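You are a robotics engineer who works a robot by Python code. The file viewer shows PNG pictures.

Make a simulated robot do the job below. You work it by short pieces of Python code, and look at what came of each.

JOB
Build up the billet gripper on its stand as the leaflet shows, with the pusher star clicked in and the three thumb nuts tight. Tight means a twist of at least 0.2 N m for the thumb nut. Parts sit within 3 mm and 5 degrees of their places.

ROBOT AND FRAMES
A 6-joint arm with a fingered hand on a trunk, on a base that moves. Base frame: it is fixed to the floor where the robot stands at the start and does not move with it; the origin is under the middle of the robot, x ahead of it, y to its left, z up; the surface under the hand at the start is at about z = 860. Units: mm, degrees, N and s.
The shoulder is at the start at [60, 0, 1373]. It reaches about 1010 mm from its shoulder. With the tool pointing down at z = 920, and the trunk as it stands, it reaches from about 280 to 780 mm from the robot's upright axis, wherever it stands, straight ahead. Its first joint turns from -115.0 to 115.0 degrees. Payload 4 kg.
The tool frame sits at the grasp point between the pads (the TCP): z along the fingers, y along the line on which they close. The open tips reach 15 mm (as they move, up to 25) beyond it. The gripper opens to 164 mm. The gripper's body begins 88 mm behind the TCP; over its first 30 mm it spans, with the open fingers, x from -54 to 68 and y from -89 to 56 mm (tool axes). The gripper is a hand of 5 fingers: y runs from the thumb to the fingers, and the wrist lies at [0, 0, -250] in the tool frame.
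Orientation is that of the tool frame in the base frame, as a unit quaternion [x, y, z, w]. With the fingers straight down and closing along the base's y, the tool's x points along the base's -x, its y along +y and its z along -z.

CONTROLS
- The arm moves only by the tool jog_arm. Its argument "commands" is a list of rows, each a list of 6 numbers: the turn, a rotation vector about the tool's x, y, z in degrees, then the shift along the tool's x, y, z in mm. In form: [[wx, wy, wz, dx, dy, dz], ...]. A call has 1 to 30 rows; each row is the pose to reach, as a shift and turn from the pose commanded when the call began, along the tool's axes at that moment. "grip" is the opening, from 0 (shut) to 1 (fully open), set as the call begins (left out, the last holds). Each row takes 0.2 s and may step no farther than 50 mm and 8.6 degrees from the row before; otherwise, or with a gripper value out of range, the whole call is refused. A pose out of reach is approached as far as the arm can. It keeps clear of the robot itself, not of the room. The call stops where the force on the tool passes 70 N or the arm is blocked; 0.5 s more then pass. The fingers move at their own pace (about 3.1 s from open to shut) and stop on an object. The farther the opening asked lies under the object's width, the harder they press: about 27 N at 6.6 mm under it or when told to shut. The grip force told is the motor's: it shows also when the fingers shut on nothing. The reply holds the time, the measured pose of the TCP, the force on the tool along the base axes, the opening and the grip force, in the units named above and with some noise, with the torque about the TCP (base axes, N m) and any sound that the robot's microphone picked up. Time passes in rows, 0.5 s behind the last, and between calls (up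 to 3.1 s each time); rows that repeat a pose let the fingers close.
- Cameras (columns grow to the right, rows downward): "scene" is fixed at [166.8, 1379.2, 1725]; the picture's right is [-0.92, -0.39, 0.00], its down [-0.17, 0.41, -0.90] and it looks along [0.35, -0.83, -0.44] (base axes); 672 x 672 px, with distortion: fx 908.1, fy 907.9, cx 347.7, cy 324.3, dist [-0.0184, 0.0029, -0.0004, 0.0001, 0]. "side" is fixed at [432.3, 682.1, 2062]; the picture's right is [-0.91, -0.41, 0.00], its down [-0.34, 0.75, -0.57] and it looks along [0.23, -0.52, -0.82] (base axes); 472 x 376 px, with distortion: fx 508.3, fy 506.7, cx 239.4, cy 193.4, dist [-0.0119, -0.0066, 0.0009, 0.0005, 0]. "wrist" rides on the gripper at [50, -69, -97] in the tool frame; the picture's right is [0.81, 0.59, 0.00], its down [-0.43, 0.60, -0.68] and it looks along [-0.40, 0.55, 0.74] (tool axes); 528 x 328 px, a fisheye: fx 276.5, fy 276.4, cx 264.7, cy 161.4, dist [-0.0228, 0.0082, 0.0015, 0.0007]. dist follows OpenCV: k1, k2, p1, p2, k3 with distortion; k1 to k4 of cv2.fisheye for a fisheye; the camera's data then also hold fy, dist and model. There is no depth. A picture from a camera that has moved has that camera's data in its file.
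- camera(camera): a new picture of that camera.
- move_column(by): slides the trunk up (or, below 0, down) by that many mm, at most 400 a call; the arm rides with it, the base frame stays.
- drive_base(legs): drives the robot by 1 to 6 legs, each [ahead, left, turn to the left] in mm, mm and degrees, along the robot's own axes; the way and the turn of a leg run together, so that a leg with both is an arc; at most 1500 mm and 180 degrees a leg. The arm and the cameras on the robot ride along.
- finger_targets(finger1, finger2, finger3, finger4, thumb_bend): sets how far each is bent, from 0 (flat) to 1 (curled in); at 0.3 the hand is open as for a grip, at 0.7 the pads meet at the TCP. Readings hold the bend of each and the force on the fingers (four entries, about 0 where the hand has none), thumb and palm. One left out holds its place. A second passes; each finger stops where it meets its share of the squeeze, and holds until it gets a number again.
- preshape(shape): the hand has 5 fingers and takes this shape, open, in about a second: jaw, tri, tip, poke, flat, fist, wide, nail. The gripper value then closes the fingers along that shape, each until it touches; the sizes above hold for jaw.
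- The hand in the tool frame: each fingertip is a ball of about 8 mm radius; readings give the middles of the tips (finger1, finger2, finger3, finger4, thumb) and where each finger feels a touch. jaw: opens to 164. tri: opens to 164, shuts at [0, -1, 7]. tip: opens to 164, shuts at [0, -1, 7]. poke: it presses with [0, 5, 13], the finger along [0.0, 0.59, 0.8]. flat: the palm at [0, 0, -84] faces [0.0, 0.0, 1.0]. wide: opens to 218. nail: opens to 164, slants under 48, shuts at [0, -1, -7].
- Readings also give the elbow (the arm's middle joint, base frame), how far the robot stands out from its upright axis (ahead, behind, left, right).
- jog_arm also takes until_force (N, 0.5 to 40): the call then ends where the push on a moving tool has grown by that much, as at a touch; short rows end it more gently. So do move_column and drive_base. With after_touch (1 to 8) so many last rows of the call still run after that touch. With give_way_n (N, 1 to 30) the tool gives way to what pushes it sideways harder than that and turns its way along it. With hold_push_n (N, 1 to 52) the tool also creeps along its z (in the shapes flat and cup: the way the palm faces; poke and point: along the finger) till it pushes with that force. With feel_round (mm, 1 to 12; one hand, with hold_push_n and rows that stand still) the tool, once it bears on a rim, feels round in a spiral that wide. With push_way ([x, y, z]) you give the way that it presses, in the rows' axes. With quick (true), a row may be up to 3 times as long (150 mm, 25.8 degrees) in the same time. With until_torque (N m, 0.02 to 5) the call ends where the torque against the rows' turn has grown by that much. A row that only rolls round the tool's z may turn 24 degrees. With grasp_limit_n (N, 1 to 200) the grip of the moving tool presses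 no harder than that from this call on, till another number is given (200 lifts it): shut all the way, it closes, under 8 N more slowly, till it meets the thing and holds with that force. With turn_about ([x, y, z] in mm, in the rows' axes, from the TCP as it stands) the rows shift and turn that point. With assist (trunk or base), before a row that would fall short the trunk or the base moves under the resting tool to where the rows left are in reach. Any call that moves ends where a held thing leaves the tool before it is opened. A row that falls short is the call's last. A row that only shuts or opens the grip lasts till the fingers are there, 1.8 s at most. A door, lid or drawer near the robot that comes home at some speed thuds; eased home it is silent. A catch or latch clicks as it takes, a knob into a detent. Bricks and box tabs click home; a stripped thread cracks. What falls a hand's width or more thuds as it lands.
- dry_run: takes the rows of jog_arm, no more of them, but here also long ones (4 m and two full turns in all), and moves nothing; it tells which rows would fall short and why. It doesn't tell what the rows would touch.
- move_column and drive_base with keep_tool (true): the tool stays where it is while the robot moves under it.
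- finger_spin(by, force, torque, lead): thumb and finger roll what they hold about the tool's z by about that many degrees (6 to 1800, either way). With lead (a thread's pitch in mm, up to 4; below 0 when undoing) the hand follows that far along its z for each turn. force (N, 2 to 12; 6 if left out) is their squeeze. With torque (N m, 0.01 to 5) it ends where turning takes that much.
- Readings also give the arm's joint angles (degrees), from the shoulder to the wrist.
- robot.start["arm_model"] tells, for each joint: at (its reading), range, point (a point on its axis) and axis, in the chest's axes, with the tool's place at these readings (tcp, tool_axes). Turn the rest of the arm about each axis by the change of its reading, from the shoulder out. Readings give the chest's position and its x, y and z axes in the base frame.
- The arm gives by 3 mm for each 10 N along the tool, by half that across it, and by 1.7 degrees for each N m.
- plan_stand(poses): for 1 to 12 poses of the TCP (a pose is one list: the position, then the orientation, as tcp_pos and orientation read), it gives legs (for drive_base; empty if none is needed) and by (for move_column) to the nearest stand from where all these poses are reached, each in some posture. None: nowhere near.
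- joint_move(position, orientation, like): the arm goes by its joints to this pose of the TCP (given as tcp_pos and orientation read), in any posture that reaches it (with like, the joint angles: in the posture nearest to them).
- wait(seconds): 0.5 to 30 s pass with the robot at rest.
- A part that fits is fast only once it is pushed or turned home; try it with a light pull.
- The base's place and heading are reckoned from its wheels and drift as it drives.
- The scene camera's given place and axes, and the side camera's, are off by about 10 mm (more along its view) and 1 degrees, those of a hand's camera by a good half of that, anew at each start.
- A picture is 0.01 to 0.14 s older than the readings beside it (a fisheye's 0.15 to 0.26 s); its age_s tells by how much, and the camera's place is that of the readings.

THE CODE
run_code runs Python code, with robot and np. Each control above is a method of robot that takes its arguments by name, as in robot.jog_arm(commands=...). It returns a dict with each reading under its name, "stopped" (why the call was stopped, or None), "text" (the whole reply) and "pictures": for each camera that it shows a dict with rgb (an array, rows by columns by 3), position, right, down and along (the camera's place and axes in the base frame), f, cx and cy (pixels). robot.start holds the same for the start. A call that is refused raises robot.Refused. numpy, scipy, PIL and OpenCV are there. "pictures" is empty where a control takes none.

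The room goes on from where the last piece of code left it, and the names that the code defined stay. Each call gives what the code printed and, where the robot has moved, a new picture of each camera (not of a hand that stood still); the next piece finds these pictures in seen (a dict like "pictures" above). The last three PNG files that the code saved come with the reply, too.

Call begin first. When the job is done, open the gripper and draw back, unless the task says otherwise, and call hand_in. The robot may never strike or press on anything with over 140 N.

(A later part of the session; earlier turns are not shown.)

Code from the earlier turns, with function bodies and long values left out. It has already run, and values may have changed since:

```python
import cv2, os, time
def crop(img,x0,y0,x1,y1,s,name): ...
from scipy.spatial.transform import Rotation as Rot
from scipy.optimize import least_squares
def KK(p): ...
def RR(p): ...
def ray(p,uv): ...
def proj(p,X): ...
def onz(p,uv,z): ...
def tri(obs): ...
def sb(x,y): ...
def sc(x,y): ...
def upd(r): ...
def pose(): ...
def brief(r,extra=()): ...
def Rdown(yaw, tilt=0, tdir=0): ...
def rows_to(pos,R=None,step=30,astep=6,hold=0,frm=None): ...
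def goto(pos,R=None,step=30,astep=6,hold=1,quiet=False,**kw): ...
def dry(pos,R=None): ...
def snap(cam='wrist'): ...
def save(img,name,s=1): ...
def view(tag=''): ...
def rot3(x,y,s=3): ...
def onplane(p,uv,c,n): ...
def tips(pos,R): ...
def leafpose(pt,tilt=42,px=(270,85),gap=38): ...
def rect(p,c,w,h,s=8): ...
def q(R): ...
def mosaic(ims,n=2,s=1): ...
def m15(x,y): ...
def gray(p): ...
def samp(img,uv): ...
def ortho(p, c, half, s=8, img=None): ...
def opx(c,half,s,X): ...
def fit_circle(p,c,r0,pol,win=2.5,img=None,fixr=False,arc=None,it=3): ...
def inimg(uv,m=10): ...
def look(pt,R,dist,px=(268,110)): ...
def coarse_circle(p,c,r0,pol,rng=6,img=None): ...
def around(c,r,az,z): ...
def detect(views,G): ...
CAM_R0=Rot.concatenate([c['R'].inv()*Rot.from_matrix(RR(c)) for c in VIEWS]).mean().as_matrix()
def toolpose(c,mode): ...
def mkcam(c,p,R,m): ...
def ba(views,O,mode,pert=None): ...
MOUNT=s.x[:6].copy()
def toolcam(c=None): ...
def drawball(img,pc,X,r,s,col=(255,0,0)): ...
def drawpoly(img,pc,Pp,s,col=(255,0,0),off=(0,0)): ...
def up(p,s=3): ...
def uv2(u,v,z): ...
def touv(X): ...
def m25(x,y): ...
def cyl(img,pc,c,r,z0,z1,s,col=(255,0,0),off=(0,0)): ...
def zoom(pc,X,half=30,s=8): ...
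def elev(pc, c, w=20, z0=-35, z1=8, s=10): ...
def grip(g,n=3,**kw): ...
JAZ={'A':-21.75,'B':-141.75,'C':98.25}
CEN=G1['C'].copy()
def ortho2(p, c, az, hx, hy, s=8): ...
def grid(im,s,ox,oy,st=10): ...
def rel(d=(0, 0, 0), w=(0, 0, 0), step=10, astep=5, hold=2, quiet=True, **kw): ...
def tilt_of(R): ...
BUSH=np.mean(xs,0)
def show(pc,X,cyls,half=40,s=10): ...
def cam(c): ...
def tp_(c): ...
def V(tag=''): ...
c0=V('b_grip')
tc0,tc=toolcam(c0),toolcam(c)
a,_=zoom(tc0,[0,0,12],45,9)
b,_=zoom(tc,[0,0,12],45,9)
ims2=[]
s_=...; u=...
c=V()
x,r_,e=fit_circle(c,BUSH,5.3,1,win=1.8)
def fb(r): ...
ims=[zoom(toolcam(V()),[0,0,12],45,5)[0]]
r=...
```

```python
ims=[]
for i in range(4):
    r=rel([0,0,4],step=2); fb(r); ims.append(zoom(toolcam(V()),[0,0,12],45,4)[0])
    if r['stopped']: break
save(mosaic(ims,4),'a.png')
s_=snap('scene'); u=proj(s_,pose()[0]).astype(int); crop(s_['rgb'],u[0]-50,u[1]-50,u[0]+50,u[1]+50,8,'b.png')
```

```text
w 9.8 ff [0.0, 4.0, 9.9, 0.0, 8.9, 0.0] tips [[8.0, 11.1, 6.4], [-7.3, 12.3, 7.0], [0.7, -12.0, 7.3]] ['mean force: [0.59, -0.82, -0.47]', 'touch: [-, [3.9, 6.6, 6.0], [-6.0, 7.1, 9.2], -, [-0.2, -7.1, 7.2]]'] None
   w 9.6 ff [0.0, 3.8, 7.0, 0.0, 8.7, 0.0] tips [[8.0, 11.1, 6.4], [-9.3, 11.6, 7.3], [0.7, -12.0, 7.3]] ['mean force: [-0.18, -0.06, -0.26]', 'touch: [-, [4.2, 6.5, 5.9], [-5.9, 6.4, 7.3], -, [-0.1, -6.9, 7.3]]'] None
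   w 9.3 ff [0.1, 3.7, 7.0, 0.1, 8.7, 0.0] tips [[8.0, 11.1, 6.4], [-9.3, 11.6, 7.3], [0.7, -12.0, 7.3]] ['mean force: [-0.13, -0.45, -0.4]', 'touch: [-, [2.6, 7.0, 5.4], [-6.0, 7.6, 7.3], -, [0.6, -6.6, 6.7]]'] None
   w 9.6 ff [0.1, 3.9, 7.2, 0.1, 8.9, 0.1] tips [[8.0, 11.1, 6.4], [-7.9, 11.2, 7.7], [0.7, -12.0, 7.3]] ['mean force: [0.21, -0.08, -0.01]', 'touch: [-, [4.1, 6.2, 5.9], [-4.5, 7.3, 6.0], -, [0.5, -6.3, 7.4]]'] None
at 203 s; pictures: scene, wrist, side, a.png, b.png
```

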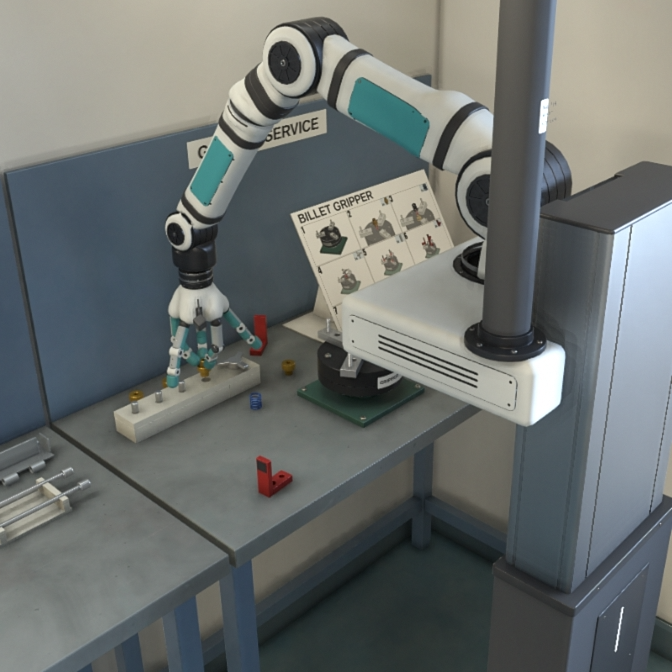

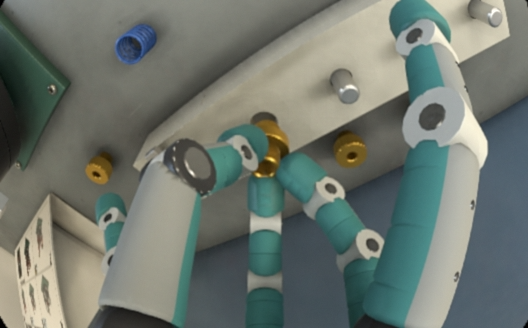

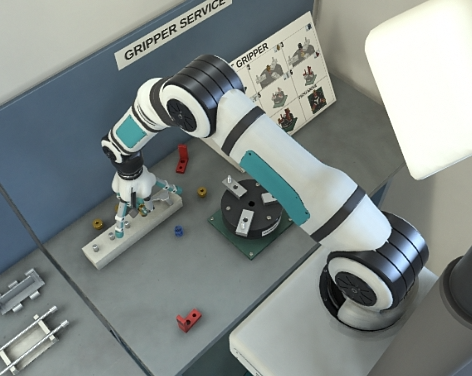

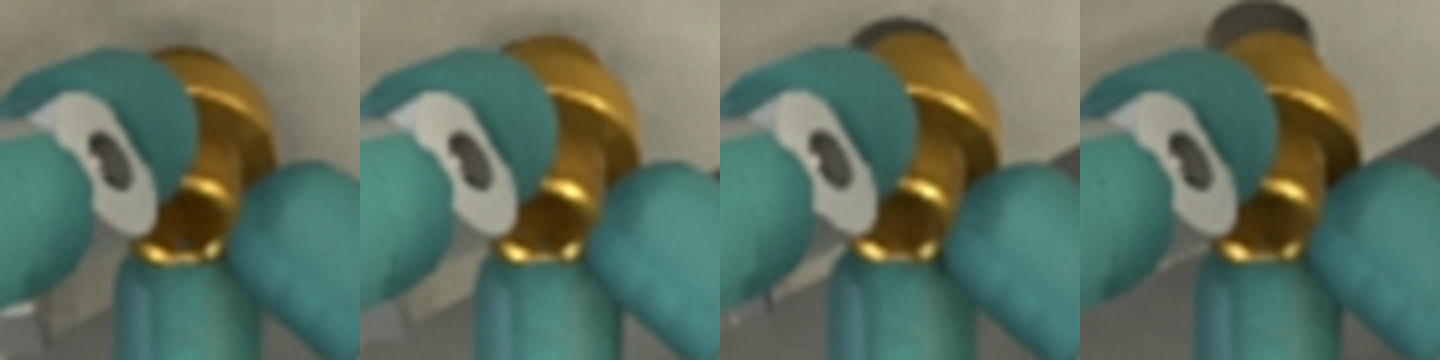

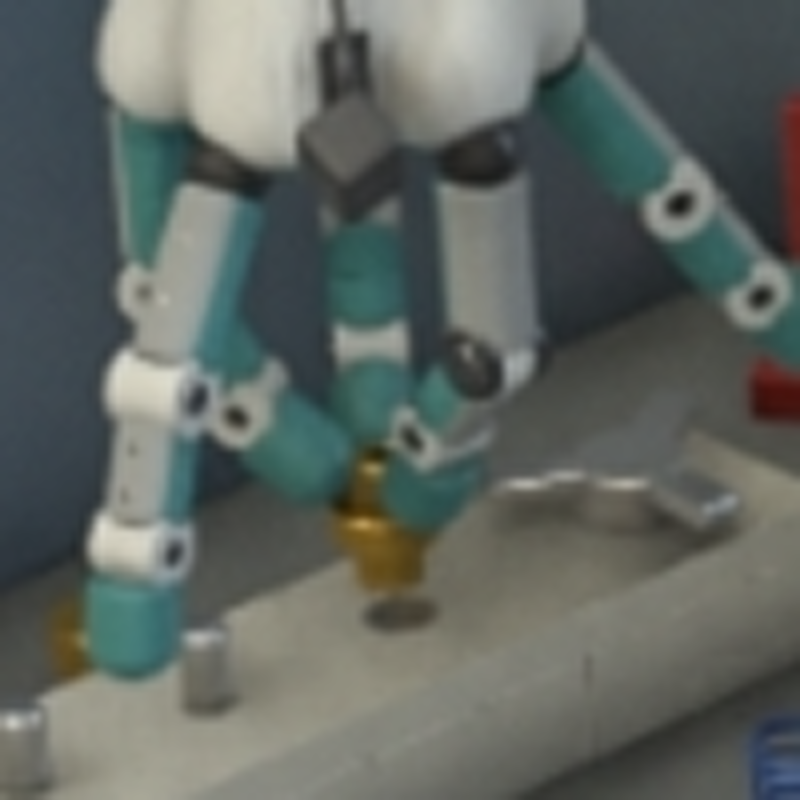

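```python
r=rel([0,0,100],step=15); fb(r)
r=goto([CEN[0],CEN[1],1045],Rdown(-111.75),step=25); fb(r)
r=goto([CEN[0],CEN[1],1012],Rdown(-111.75),step=10,hold=2); fb(r)
c=V('bush_over'); tc=toolcam(c)
b=[0,1,0]
save(show(tc,[0,0,20],[(b,8,5.5,16.5),(b,5.5,4.5,4.5),(b,12.5,16.5,24.5),(b,8,36.5,36.5)],45,9),'a.png'); save(up(c,3),'b.png')
```

```text
w 8.8 ff [0.0, 4.0, 6.8, 0.1, 8.8, 0.0] tips [[8.0, 11.1, 6.4], [-7.9, 11.2, 7.7], [0.2, -13.3, 7.0]] ['mean force: [-0.19, -0.09, -0.17]', 'touch: [-, [4.9, 6.0, 6.6], [-5.7, 7.5, 6.7], -, [0.1, -7.1, 7.7]]'] None
t=208.2 pos=[709.4, 9.8, 1044.1] q=[0.828, 0.561, 0.002, 0.002] F=[0.0, 0.4, -1.4] T=[0.05, -0.01, -0.01] w=9.2 ff=9.1 stop=None touch: [-, [3.9, 6.9, 5.8], [-5.1, 7.3, 6.6], -, [0.2, -7.0, 6.9]] | joints allow a turn about the tool's z of: [190.0, -150.0]
   w 9.2 ff [0.1, 3.9, 7.5, 0.0, 9.2, 0.2] tips [[8.0, 11.1, 6.4], [-9.1, 11.9, 7.1], [0.2, -12.5, 7.2]] ['touch: [-, [3.9, 6.9, 5.8], [-5.1, 7.3, 6.6], -, [0.2, -7.0, 6.9]]'] None
t=209.9 pos=[714.1, 10.1, 1010.9] q=[0.828, 0.561, 0.001, 0.003] F=[0.6, -0.1, 0.2] T=[0.0, 0.04, -0.03] w=9.2 ff=9.0 stop=None mean force: [0.0, -0.24, -0.54] | touch: [-, [4.1, 6.0, 5.6], [-5.3, 7.0, 6.7], -, [-0.9, -6.7, 6.3]] | joints allow a turn about the tool's z of: [190.0, -150.0]
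   w 9.2 ff [0.1, 4.0, 7.1, 0.0, 8.7, 0.1] tips [[8.0, 11.1, 6.4], [-7.9, 12.2, 7.2], [-0.3, -12.6, 6.5]] ['mean force: [0.0, -0.24, -0.54]', 'touch: [-, [4.1, 6.0, 5.6], [-5.3, 7.0, 6.7], -, [-0.9, -6.7, 6.3]]'] None
at 210 s; pictures: scene, wrist, side, a.png, b.png
```

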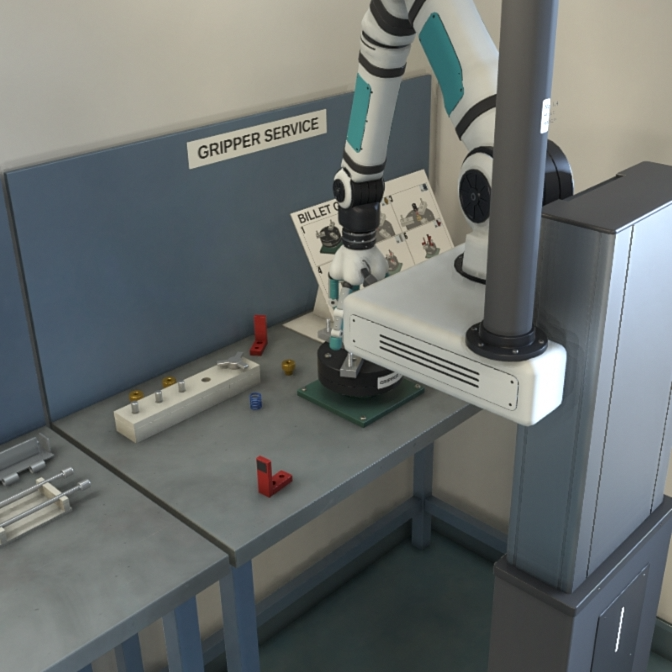

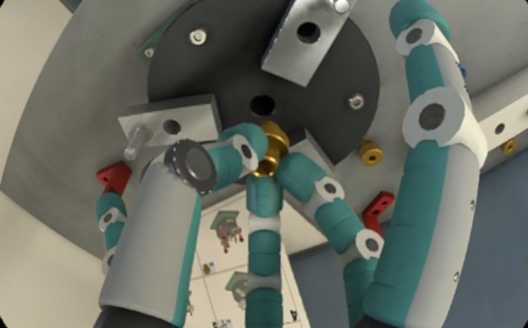

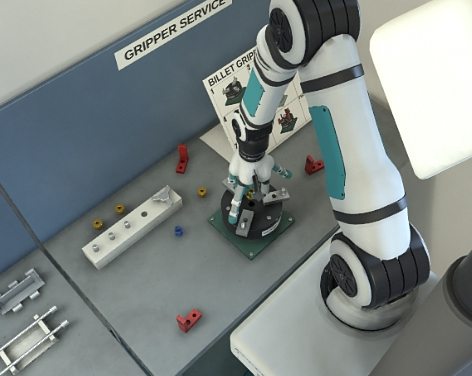

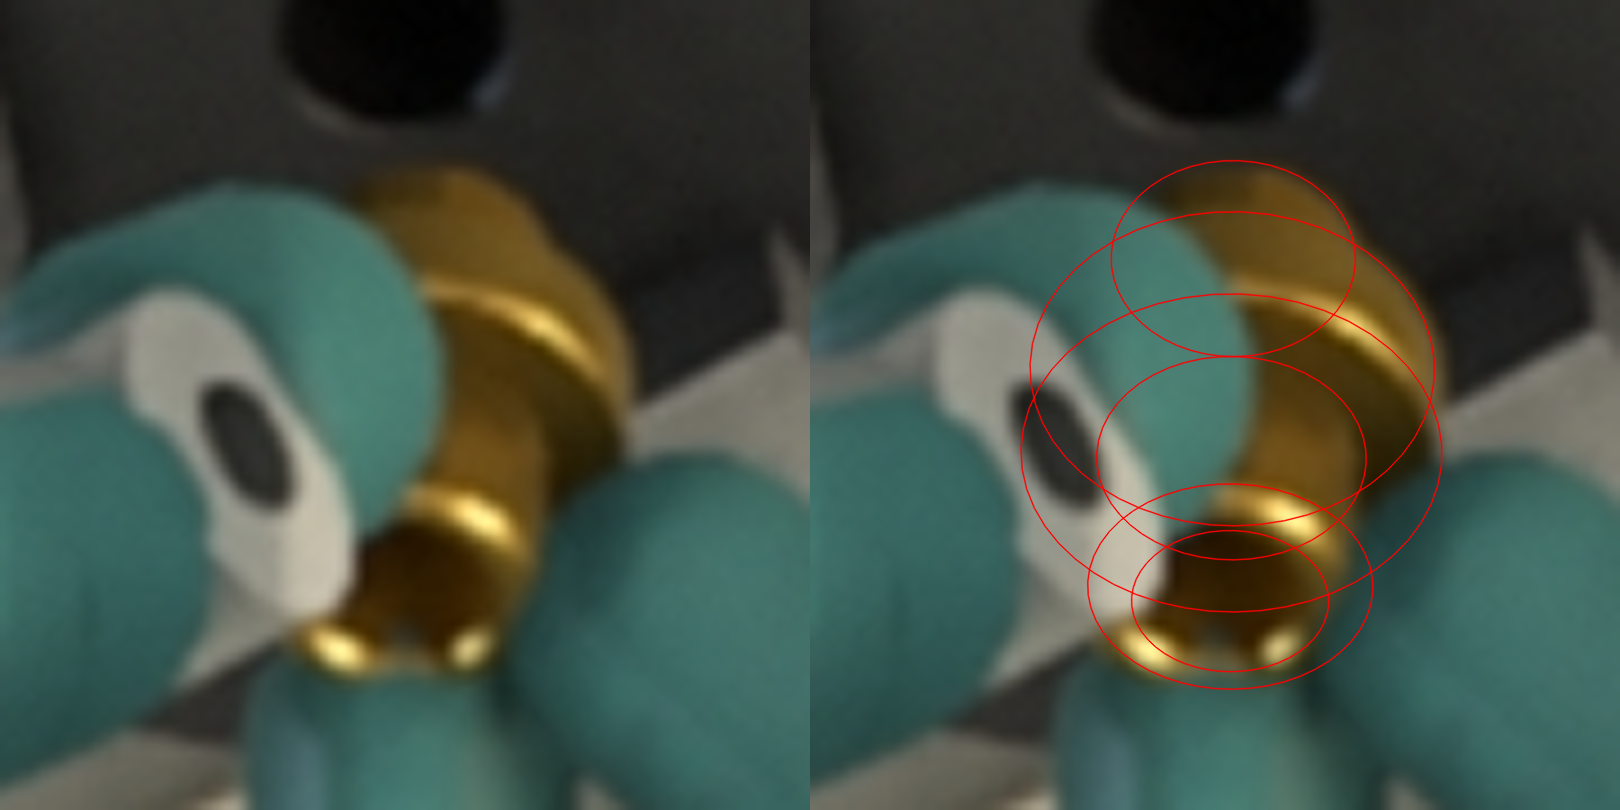

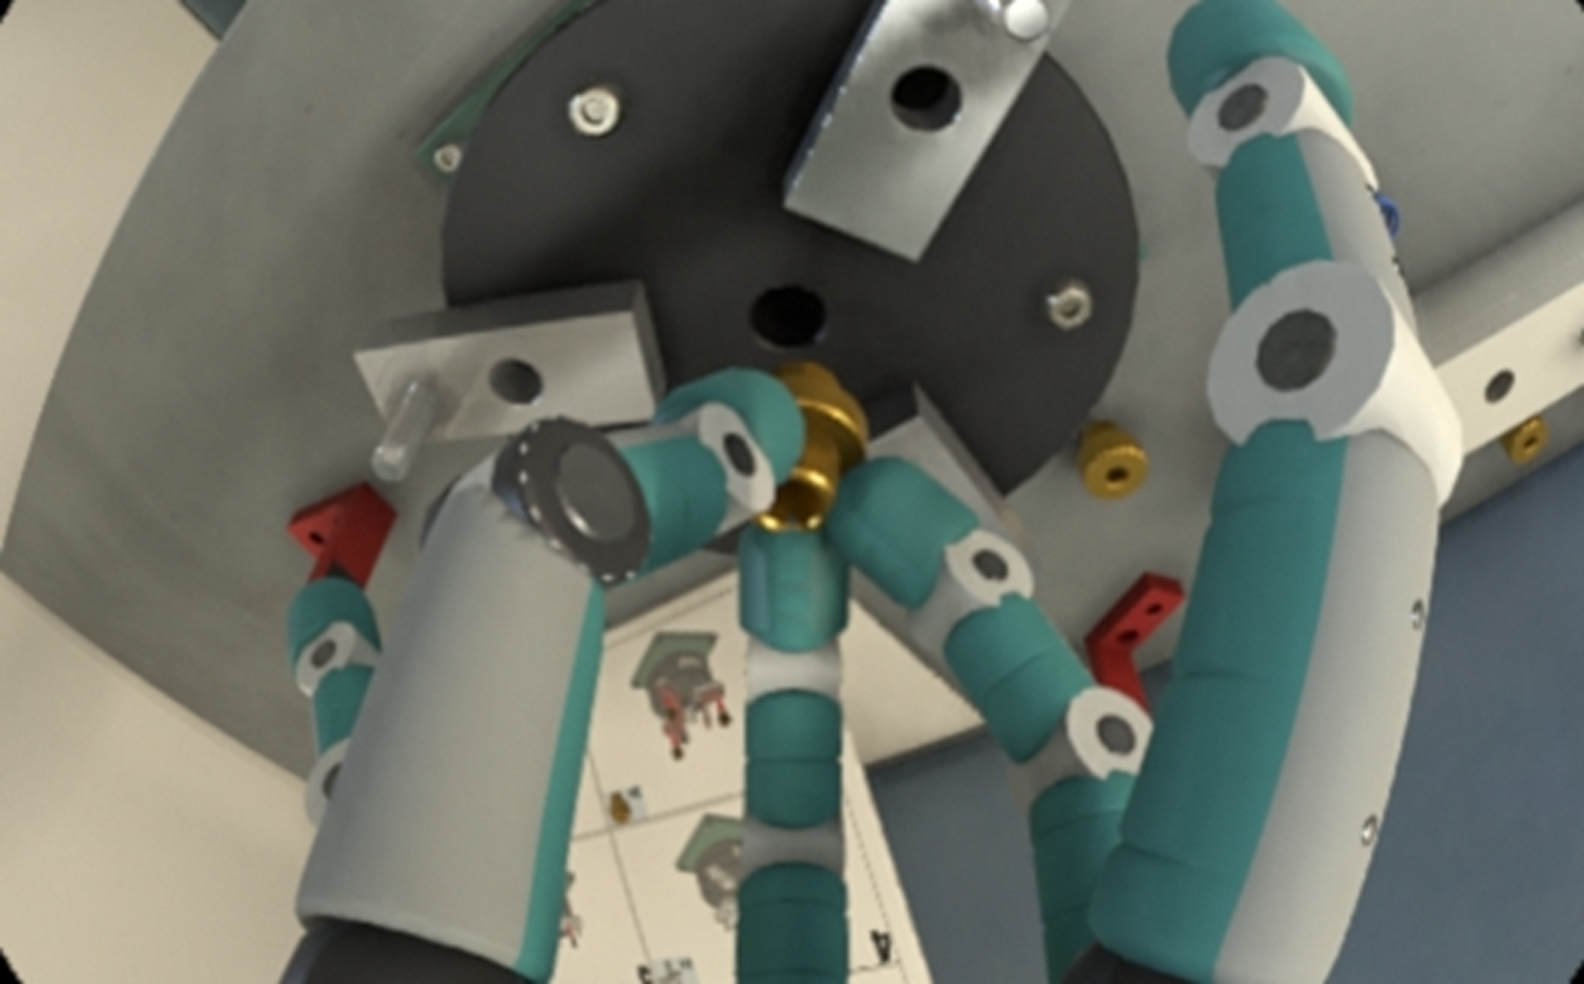

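```python
LM={'C':(np.r_[CEN[:2],949.33],8.4,1)}
for j in 'ABC': LM['H'+j]=(around(CEN,60.1,JAZ[j],963.63),6.15,1)
for j,az in (('A',38.25),('B',-81.75),('C',158.25)): LM['S'+j]=(around(CEN,62.1,az,953.4),4.9,-1)
def fingermask(c):
    a=c['rgb'].astype(int); return (a[...,1]-a[...,0]>28)&(a[...,2]-a[...,0]>20)
def locate(c,keys=None,verbose=True,pic=None):
    c=cam(c); O=[];tiles=[]
    for k,(X,r0,pol) in LM.items():
        if keys is not None and k not in keys: continue
        if not inimg(proj(c,X),10): continue
        try:
            x=coarse_circle(c,X,r0,pol,rng=2.5); x,r_,e=fit_circle(c,x,r0,pol,win=1.5)
        except Exception: continue
        good=e<0.22 and abs(r_-r0)<0.5 and np.linalg.norm(x-X)<3
        t=ortho(c,x,11,5).copy(); cv2.circle(t,(55,55),int(r_*5),(0,255,0) if good else (255,0,0),1); tiles.append(t)
        if good: O.append((k,proj(c,x)))
    if pic and tiles: save(mosaic(tiles,len(tiles)),pic)
    if not O: print('no landmarks'); return c
    X=np.array([LM[k][0] for k,_ in O]);U=np.array([u for _,u in O])
    def mk(e): return c['P']+e[:3],Rot.from_rotvec(np.radians(e[3:]))*c['RT']
    f=lambda e:np.r_[((proj(mkcam(c,*mk(e),MOUNT),X)-U)/0.2).ravel(),e[:3]/0.7,e[3:]/0.12]
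    s=least_squares(f,np.zeros(6),loss='soft_l1',f_scale=2)
    p,R=mk(s.x); d=mkcam(c,p,R,MOUNT); d['P']=p; d['RT']=R
    if verbose: print('loc',[k for k,_ in O],'corr',s.x,'res',np.abs(s.fun[:-6]*0.2).max().round(2),'P',p,'tilt',tilt_of(R)[:2],'yaw',round(yaw_of(R),2))
    return d
def yaw_of(R):
    y=R.apply([0,1,0]); a=np.degrees(np.arctan2(y[1],y[0]))-90; return a-360 if a>50 else a
c=locate(c,pic='c.png')
r=rel([0,0,0],[0,0,36],astep=6)
c=locate(V('bush_over2'),pic='b.png')
tc=toolcam(c); b=[0,1,0]
save(show(tc,[0,0,20],[(b,8,5.5,16.5),(b,5.5,4.5,4.5),(b,12.5,16.5,24.5),(b,8,36.5,36.5)],45,9),'a.png')
```

```text
loc ['C', 'HB', 'HC', 'SA', 'SC'] corr [-0.63  0.37 -0.17 -0.03 -0.07 -0.07] res 0.27 P [ 712.83   10.06 1011.14] tilt [0.21 0.3 ] yaw -111.83
loc ['C', 'HB', 'HC', 'SA', 'SB', 'SC'] corr [-0.39  0.51 -0.24 -0.07 -0.06  0.03] res 2.64 P [ 713.49    8.38 1011.46] tilt [0.06 0.03] yaw -75.68
at 212 s; pictures: scene, wrist, side, c.png, b.png, a.png
```

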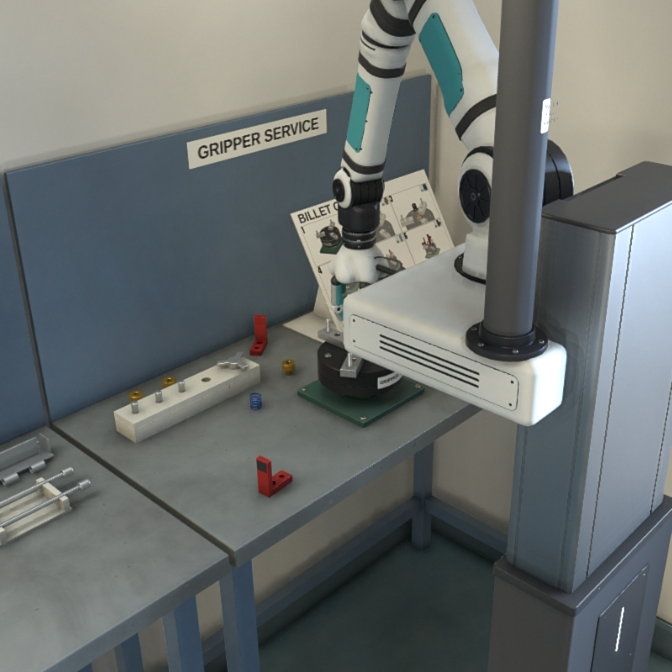

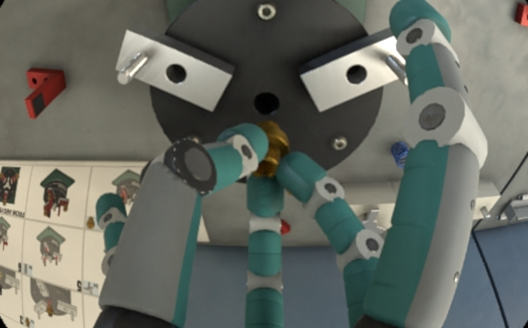

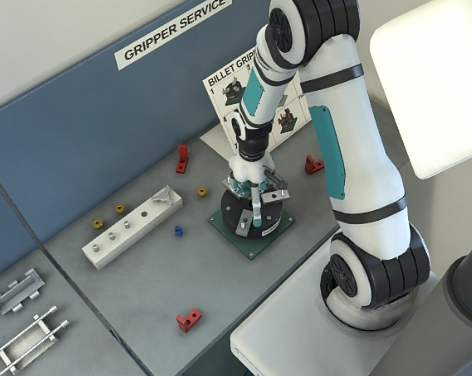

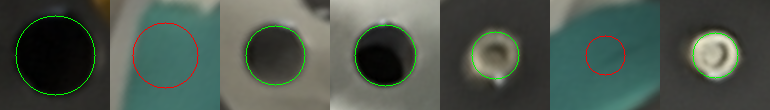

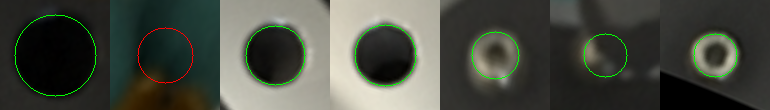

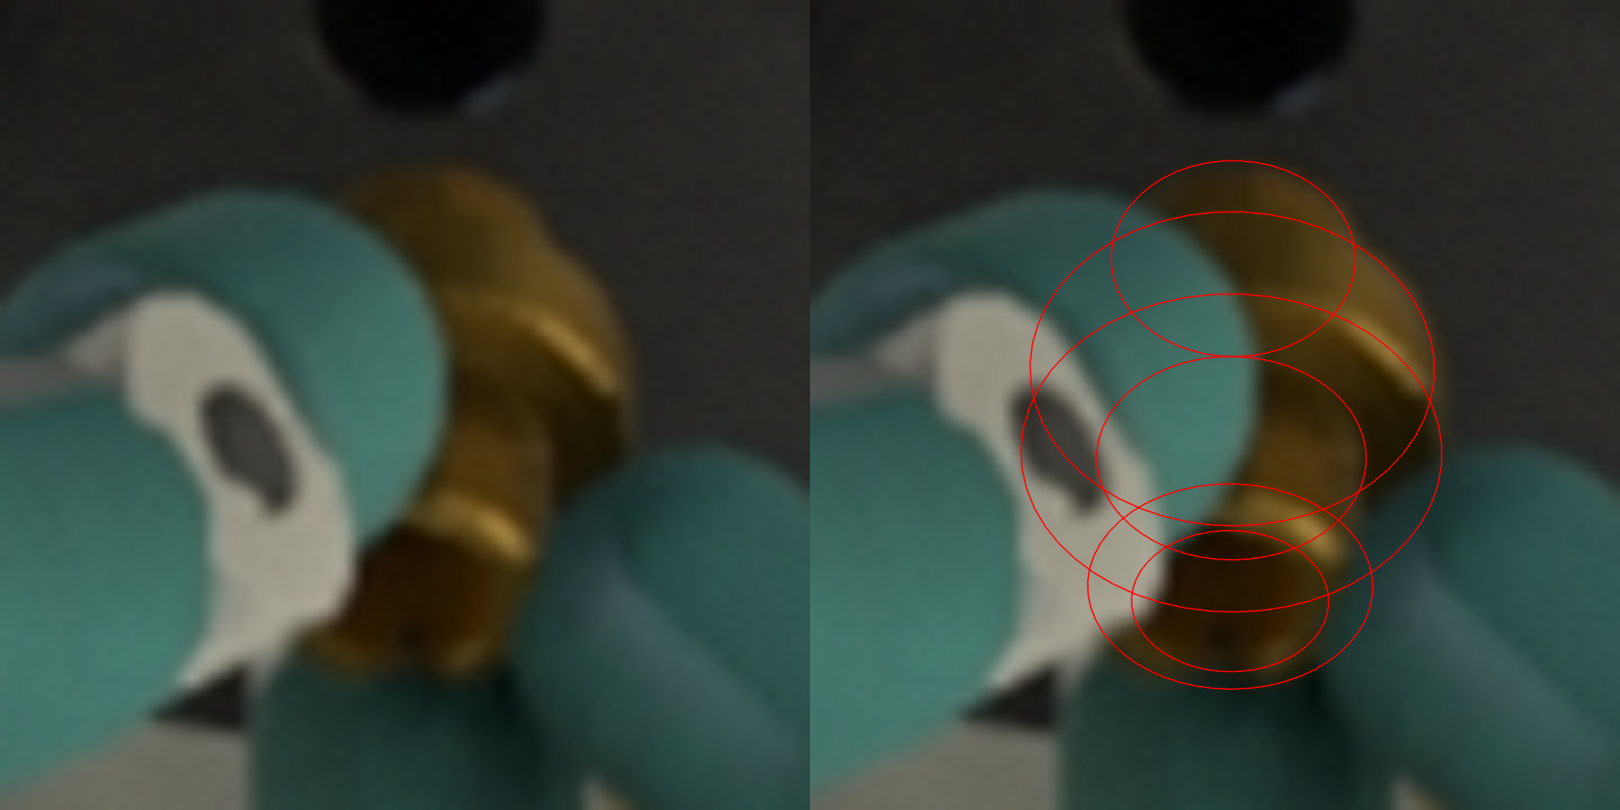

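```python
def align(a,b):
    a=np.array(a,float)/np.linalg.norm(a);b=np.array(b,float)/np.linalg.norm(b); x=np.cross(a,b); s=np.linalg.norm(x)
    return Rot.identity() if s<1e-9 else Rot.from_rotvec(x/s*np.arctan2(s,a@b))
def want(pt,ax,X,yaw):
    R=Rdown(yaw); R=align(R.apply(ax),[0,0,-1])*R
    return np.array(X,float)-R.apply(pt),R
def steer(c,p,R,**kw):
    return rel(p-c['P'],np.degrees((R*c['RT'].inv()).as_rotvec()),**kw)
CRIGHT=CAM_R0[:,0]; CFWD=np.array([-CRIGHT[1],CRIGHT[0],0])
bpt=np.array([0,1,36.5])+0.8*CRIGHT; bax=np.array([0,0,1])+0.05*CRIGHT
p,R=want(bpt,bax,[CEN[0],CEN[1],949.3+3],-75.75)
r=steer(c,p,R,step=5,until_force=3); fb(r)
c=locate(V(),pic='b.png'); print('tip',c['P']+c['RT'].apply(bpt)-LM['C'][0])
save(show(c,CEN+[0,0,12],[(CEN,8.4,949.3,949.3),(CEN,8,952.3,952.3),(CEN,12.5,964.3,972.3),(CEN,8,983.3,983.3)],45,9),'a.png')
```

```text
w 9.2 ff [0.0, 3.7, 7.5, 0.0, 9.0, 0.0] tips [[8.0, 11.1, 6.4], [-7.9, 12.2, 7.2], [-0.3, -12.1, 7.2]] ['mean force: [-0.3, -0.36, -0.58]', 'touch: [-, [3.3, 7.0, 6.4], [-5.0, 6.9, 6.4], -, [0.0, -7.3, 7.8]]'] None
loc ['HB', 'HC', 'SA', 'SC'] corr [-0.34 -0.7  -0.22  0.01 -0.06 -0.07] res 0.24 P [710.51  10.9  989.58] tilt [ 2.46 -0.94] yaw -75.94
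tip [0.15 0.27 3.73]
at 214 s; pictures: scene, wrist, side, b.png, a.png
```

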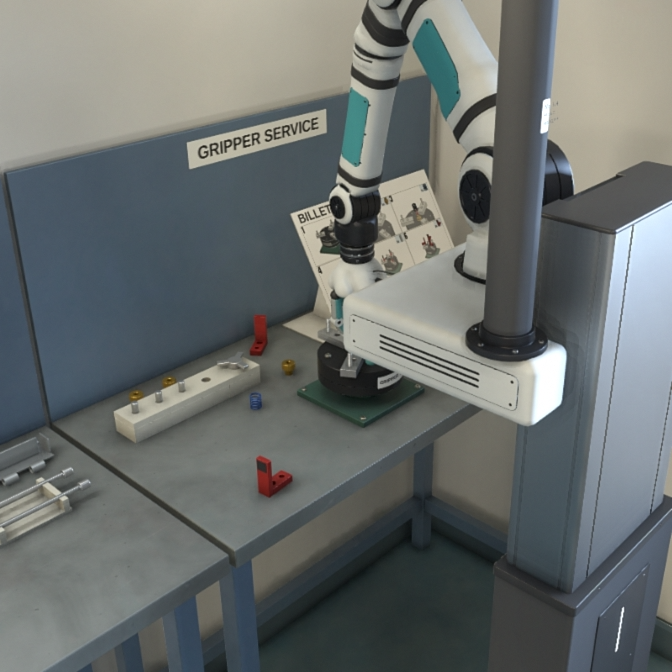

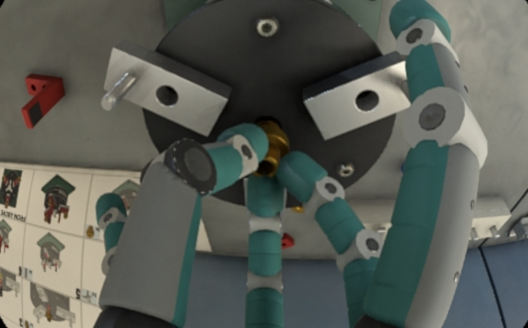

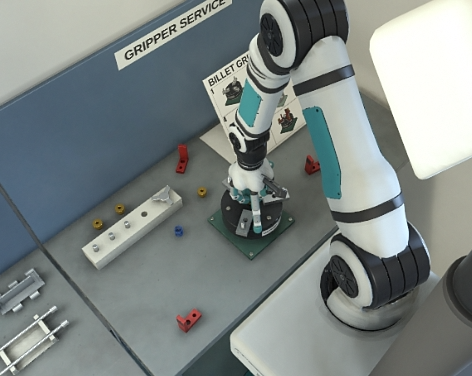

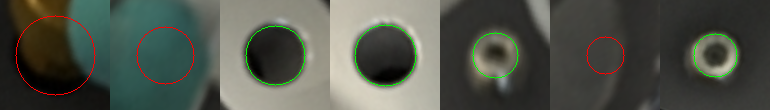

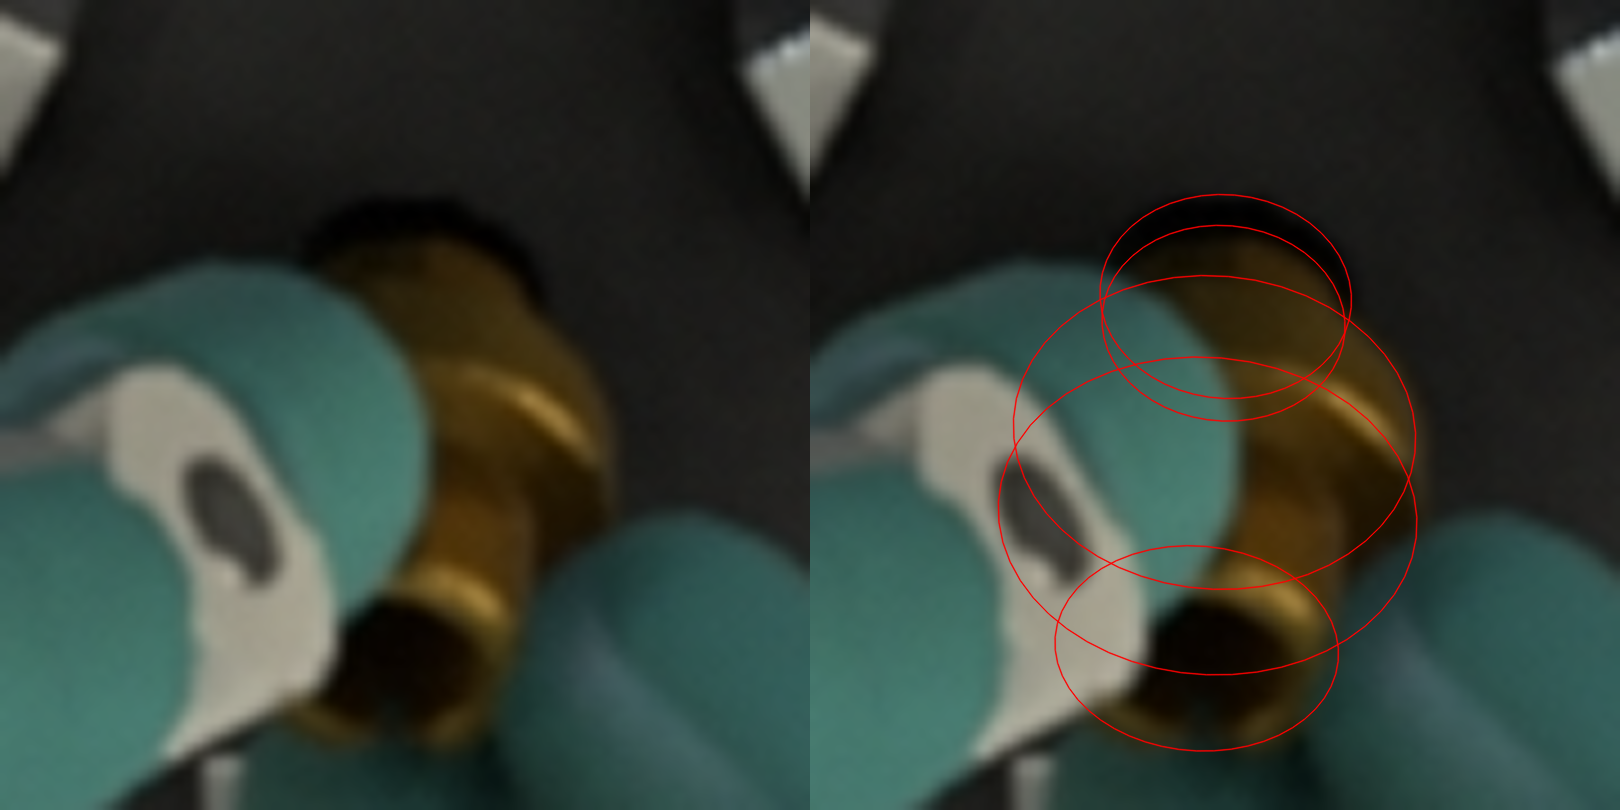

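```python
r=rel([-0.1,-0.2,-17.5],step=1,until_force=3,quiet=False); fb(r)
c=locate(V()); print('tip',c['P']+c['RT'].apply(bpt)-LM['C'][0])
save(show(c,CEN+[0,0,8],[(CEN,12.5,949.3,957.3),(CEN,8,968.3,968.3)],45,9),'a.png')
```

```text
t=217.9 pos=[710.2, 9.2, 974.9] q=[0.614, 0.789, -0.022, 0.007] F=[-0.8, 0.4, -0.1] T=[0.01, 0.01, -0.03] w=9.2 ff=8.8 stop=stopped in row 18: the force on the tool changed by as much as was asked; the commanded pose now lies on the row's line, as far along as the tool got touch: [-, [3.6, 6.6, 7.1], [-5.6, 7.2, 7.3], -, [-0.2, -6.5, 6.8]] | joints allow a turn about the tool's z of: [210.0, -130.0] | stopped in row 18: the force on the tool changed by as much as was asked; the commanded pose now lies on the row's line, as far along as the tool got
   w 9.2 ff [0.1, 3.7, 7.5, 0.1, 8.8, 0.0] tips [[8.0, 11.1, 6.4], [-7.9, 12.2, 7.2], [-0.3, -12.7, 6.7]] ['touch: [-, [3.6, 6.6, 7.1], [-5.6, 7.2, 7.3], -, [-0.2, -6.5, 6.8]]'] stopped in row 18: the force on the tool changed by as much as was asked; the commanded pose now lies on the row's line, as far along as the tool got
loc ['HB', 'HC', 'SA', 'SC'] corr [-0.44  0.02 -0.21  0.01  0.   -0.13] res 0.57 P [710.16  10.04 974.39] tilt [ 2.42 -0.93] yaw -75.94
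tip [ -0.19  -0.56 -11.46]
at 218 s; pictures: scene, wrist, side, a.png
```

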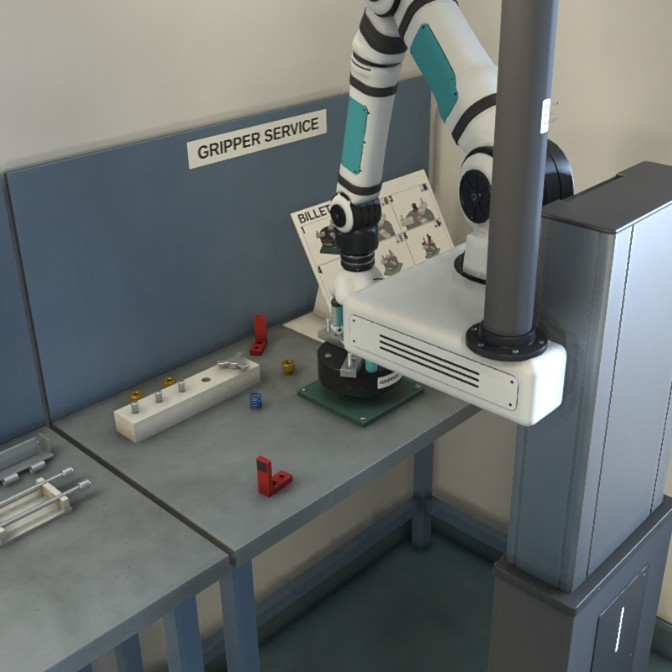

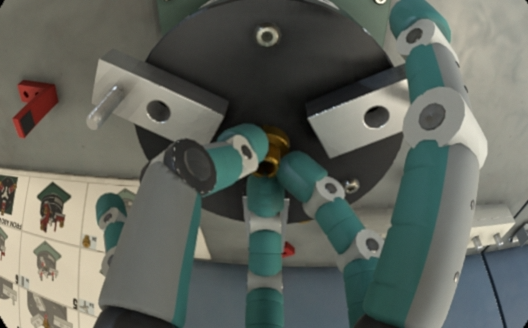

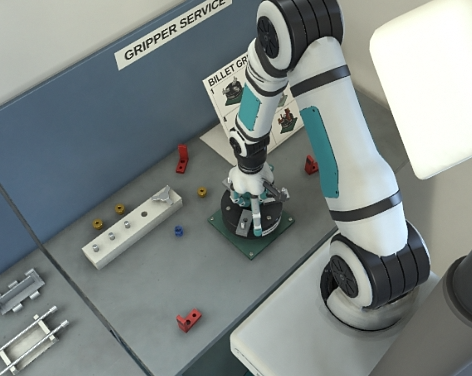

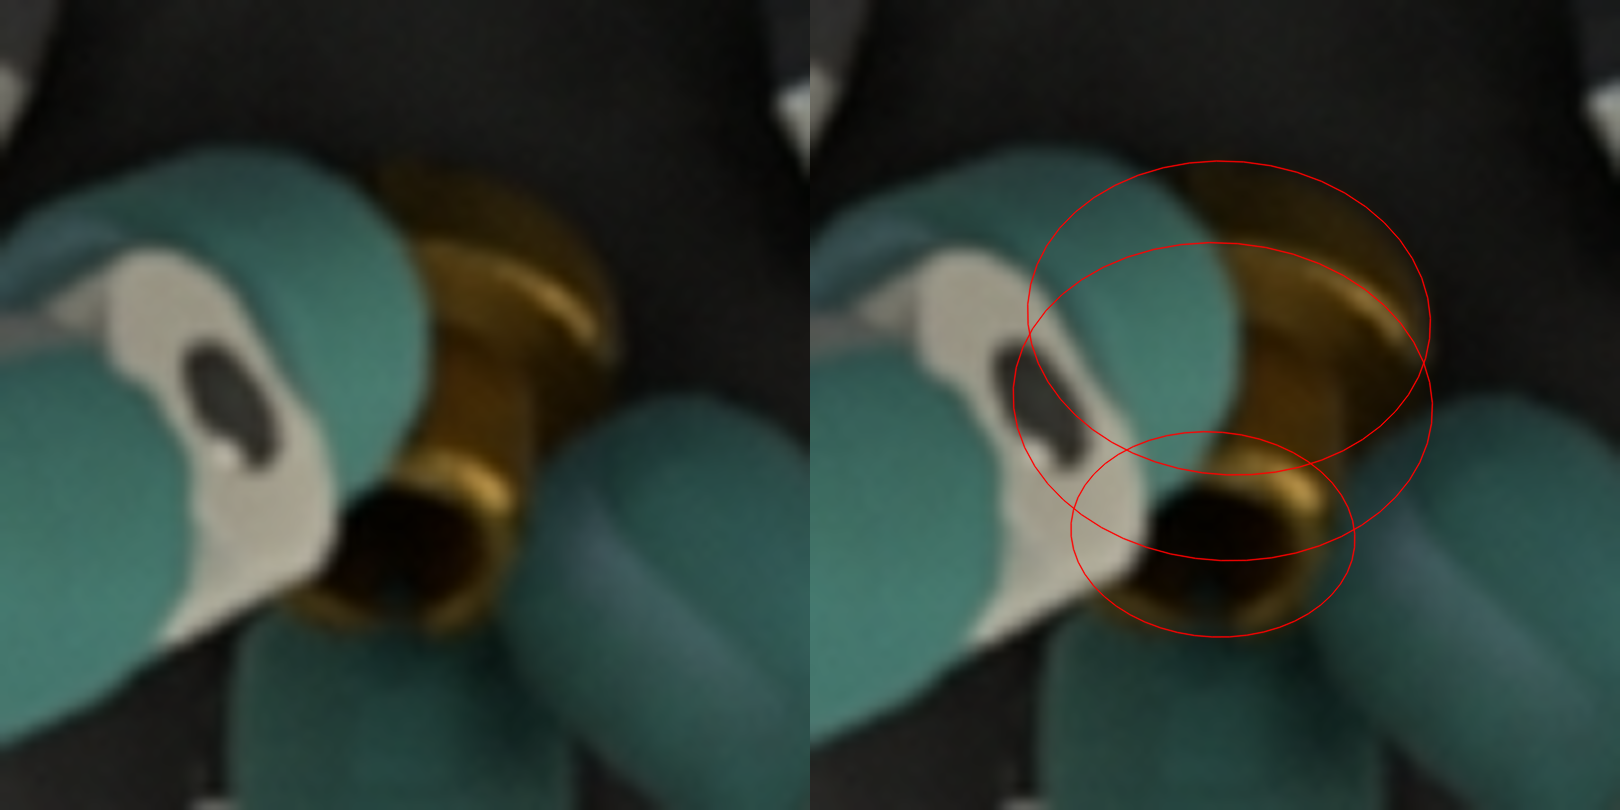

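```python
r=rel([0,0,-2],step=0.5,until_force=5,quiet=False); fb(r)
r=grip(0.14,n=5); fb(r)
r=rel([0,0,45],step=6,until_force=6); 
r=grip(0.35)
c=locate(V('bush_in'))
save(show(c,CEN+[0,0,8],[(CEN,12.5,949.3,957.3),(CEN,8,968.3,968.3),(CEN,5.5,969.3,969.3)],35,11),'a.png')
```

```text
t=219.3 pos=[710.7, 9.6, 974.8] q=[0.614, 0.789, -0.022, 0.007] F=[-0.1, 0.9, 0.4] T=[-0.01, 0.04, 0.04] w=9.2 ff=8.7 stop=stopped in row 5: the force on the tool changed by as much as was asked; the commanded pose now lies on the row's line, as far along as the tool got touch: [-, [4.8, 6.8, 7.6], [-4.4, 6.5, 7.0], -, [-0.5, -6.8, 7.7]] | joints allow a turn about the tool's z of: [210.0, -130.0] | stopped in row 5: the force on the tool changed by as much as was asked; the commanded pose now lies on the row's line, as far along as the tool got
   w 9.2 ff [0.0, 4.1, 8.0, 0.0, 9.6, 0.0] tips [[8.0, 11.1, 6.4], [-7.9, 12.2, 7.2], [-0.3, -12.5, 6.1]] ['touch: [-, [4.8, 6.8, 7.6], [-4.4, 6.5, 7.0], -, [-0.5, -6.8, 7.7]]'] stopped in row 5: the force on the tool changed by as much as was asked; the commanded pose now lies on the row's line, as far along as the tool got
   w 23.8 ff [0.1, 0.0, 0.1, 0.0, 0.0, 0.0] tips [[12.1, 15.9, 8.0], [-12.4, 16.0, 6.2], [0.6, -20.4, 6.5]] ['mean force: [-0.17, 0.0, 0.23]'] None
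loc ['HA', 'HB', 'HC', 'SA', 'SC'] corr [-0.29  0.78  1.44  0.01 -0.02 -0.1 ] res 0.19 P [ 710.78   11.11 1019.08] tilt [ 2.42 -0.92] yaw -75.93
at 225 s; pictures: scene, wrist, side, a.png
```

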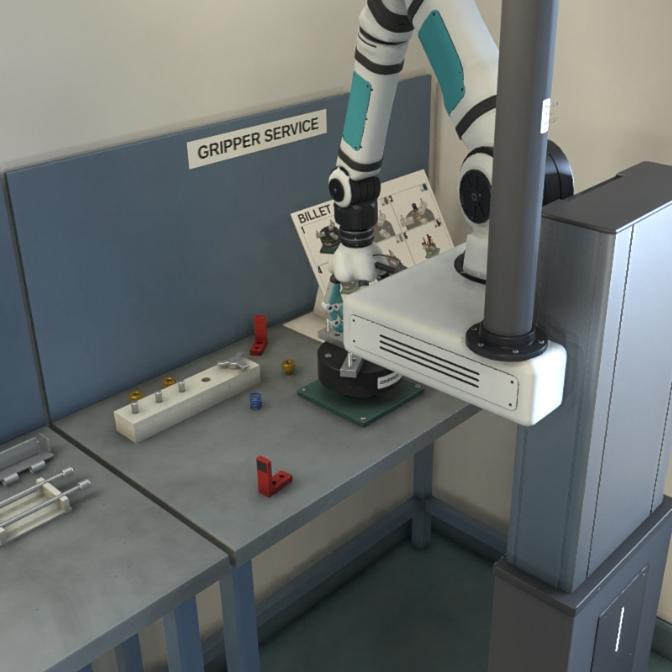

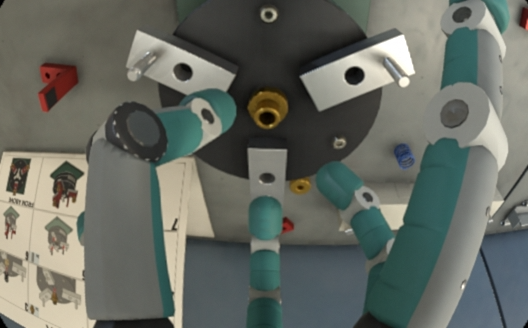

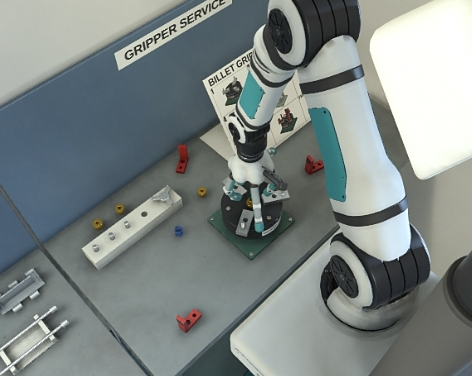

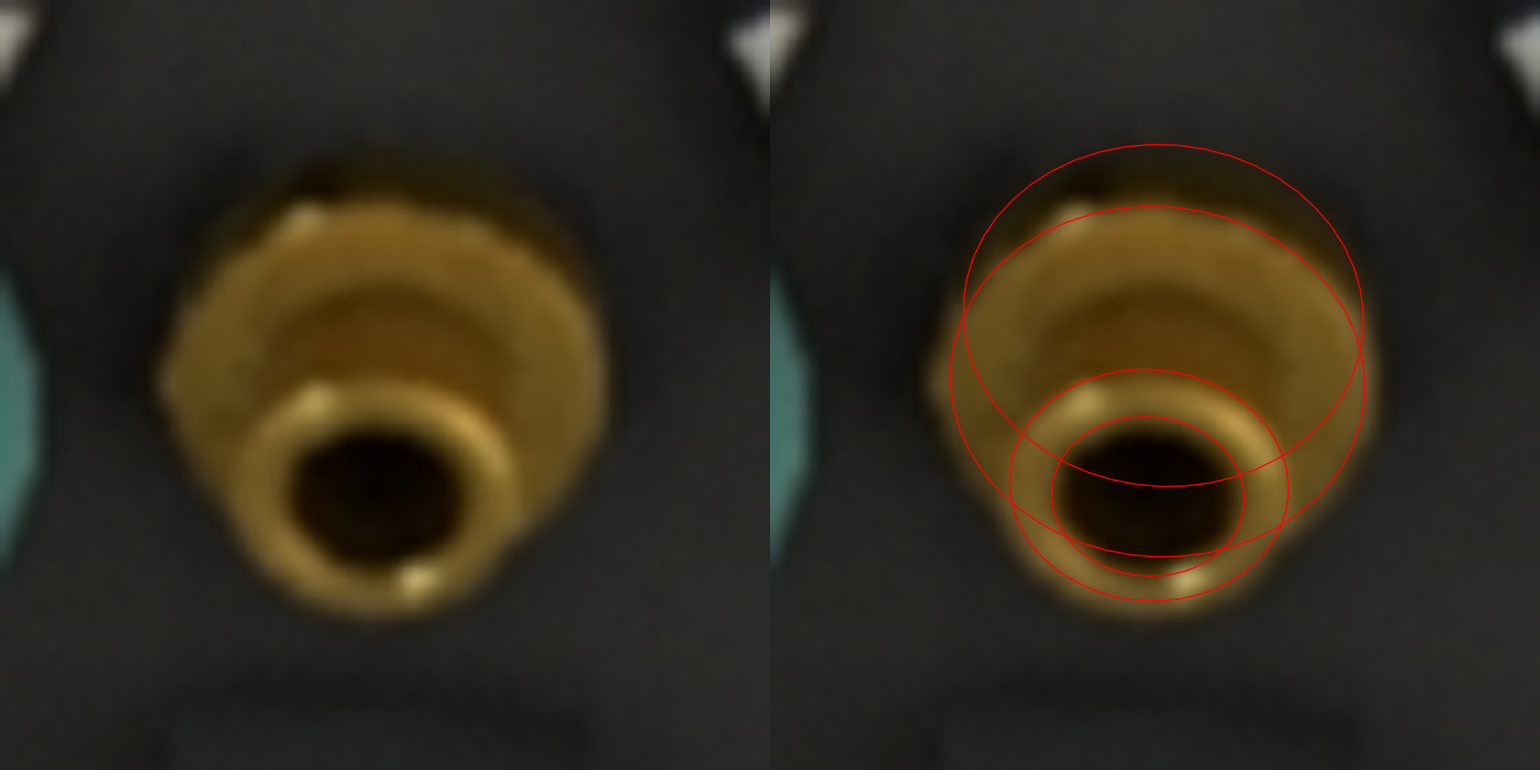

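```python
rel([0,0,30],step=15)
SPR=np.array([873.2,123.6,885])
goto([SPR[0],SPR[1],1040],Rdown(-51.75),quiet=True,grip=0.3)
vs=[]
for yaw in (-51.75,-141.75,-91.75):
    goto([SPR[0],SPR[1],960],Rdown(yaw),astep=8,step=20,hold=2,quiet=True)
    vs.append(V('spr'))
goto([SPR[0],SPR[1],920],Rdown(-91.75),step=10,hold=2,until_force=4); vs.append(V('spr'))
save(mosaic([show(c,SPR-[0,0,10],[(SPR,10.5,860,885),(SPR,8.5,885,885)],35,5.5) for c in vs],2),'a.png')
```

```text
t=236.5 pos=[873.5, 121.2, 920.1] q=[0.72, 0.694, 0.001, 0.004] F=[0.3, -0.2, 0.2] T=[-0.02, 0.0, -0.01] w=50.0 ff=0.0 stop=None mean force: [0.38, 0.06, -0.48] | joints allow a turn about the tool's z of: [190.0, -150.0]
at 237 s; pictures: scene, wrist, side, a.png
```

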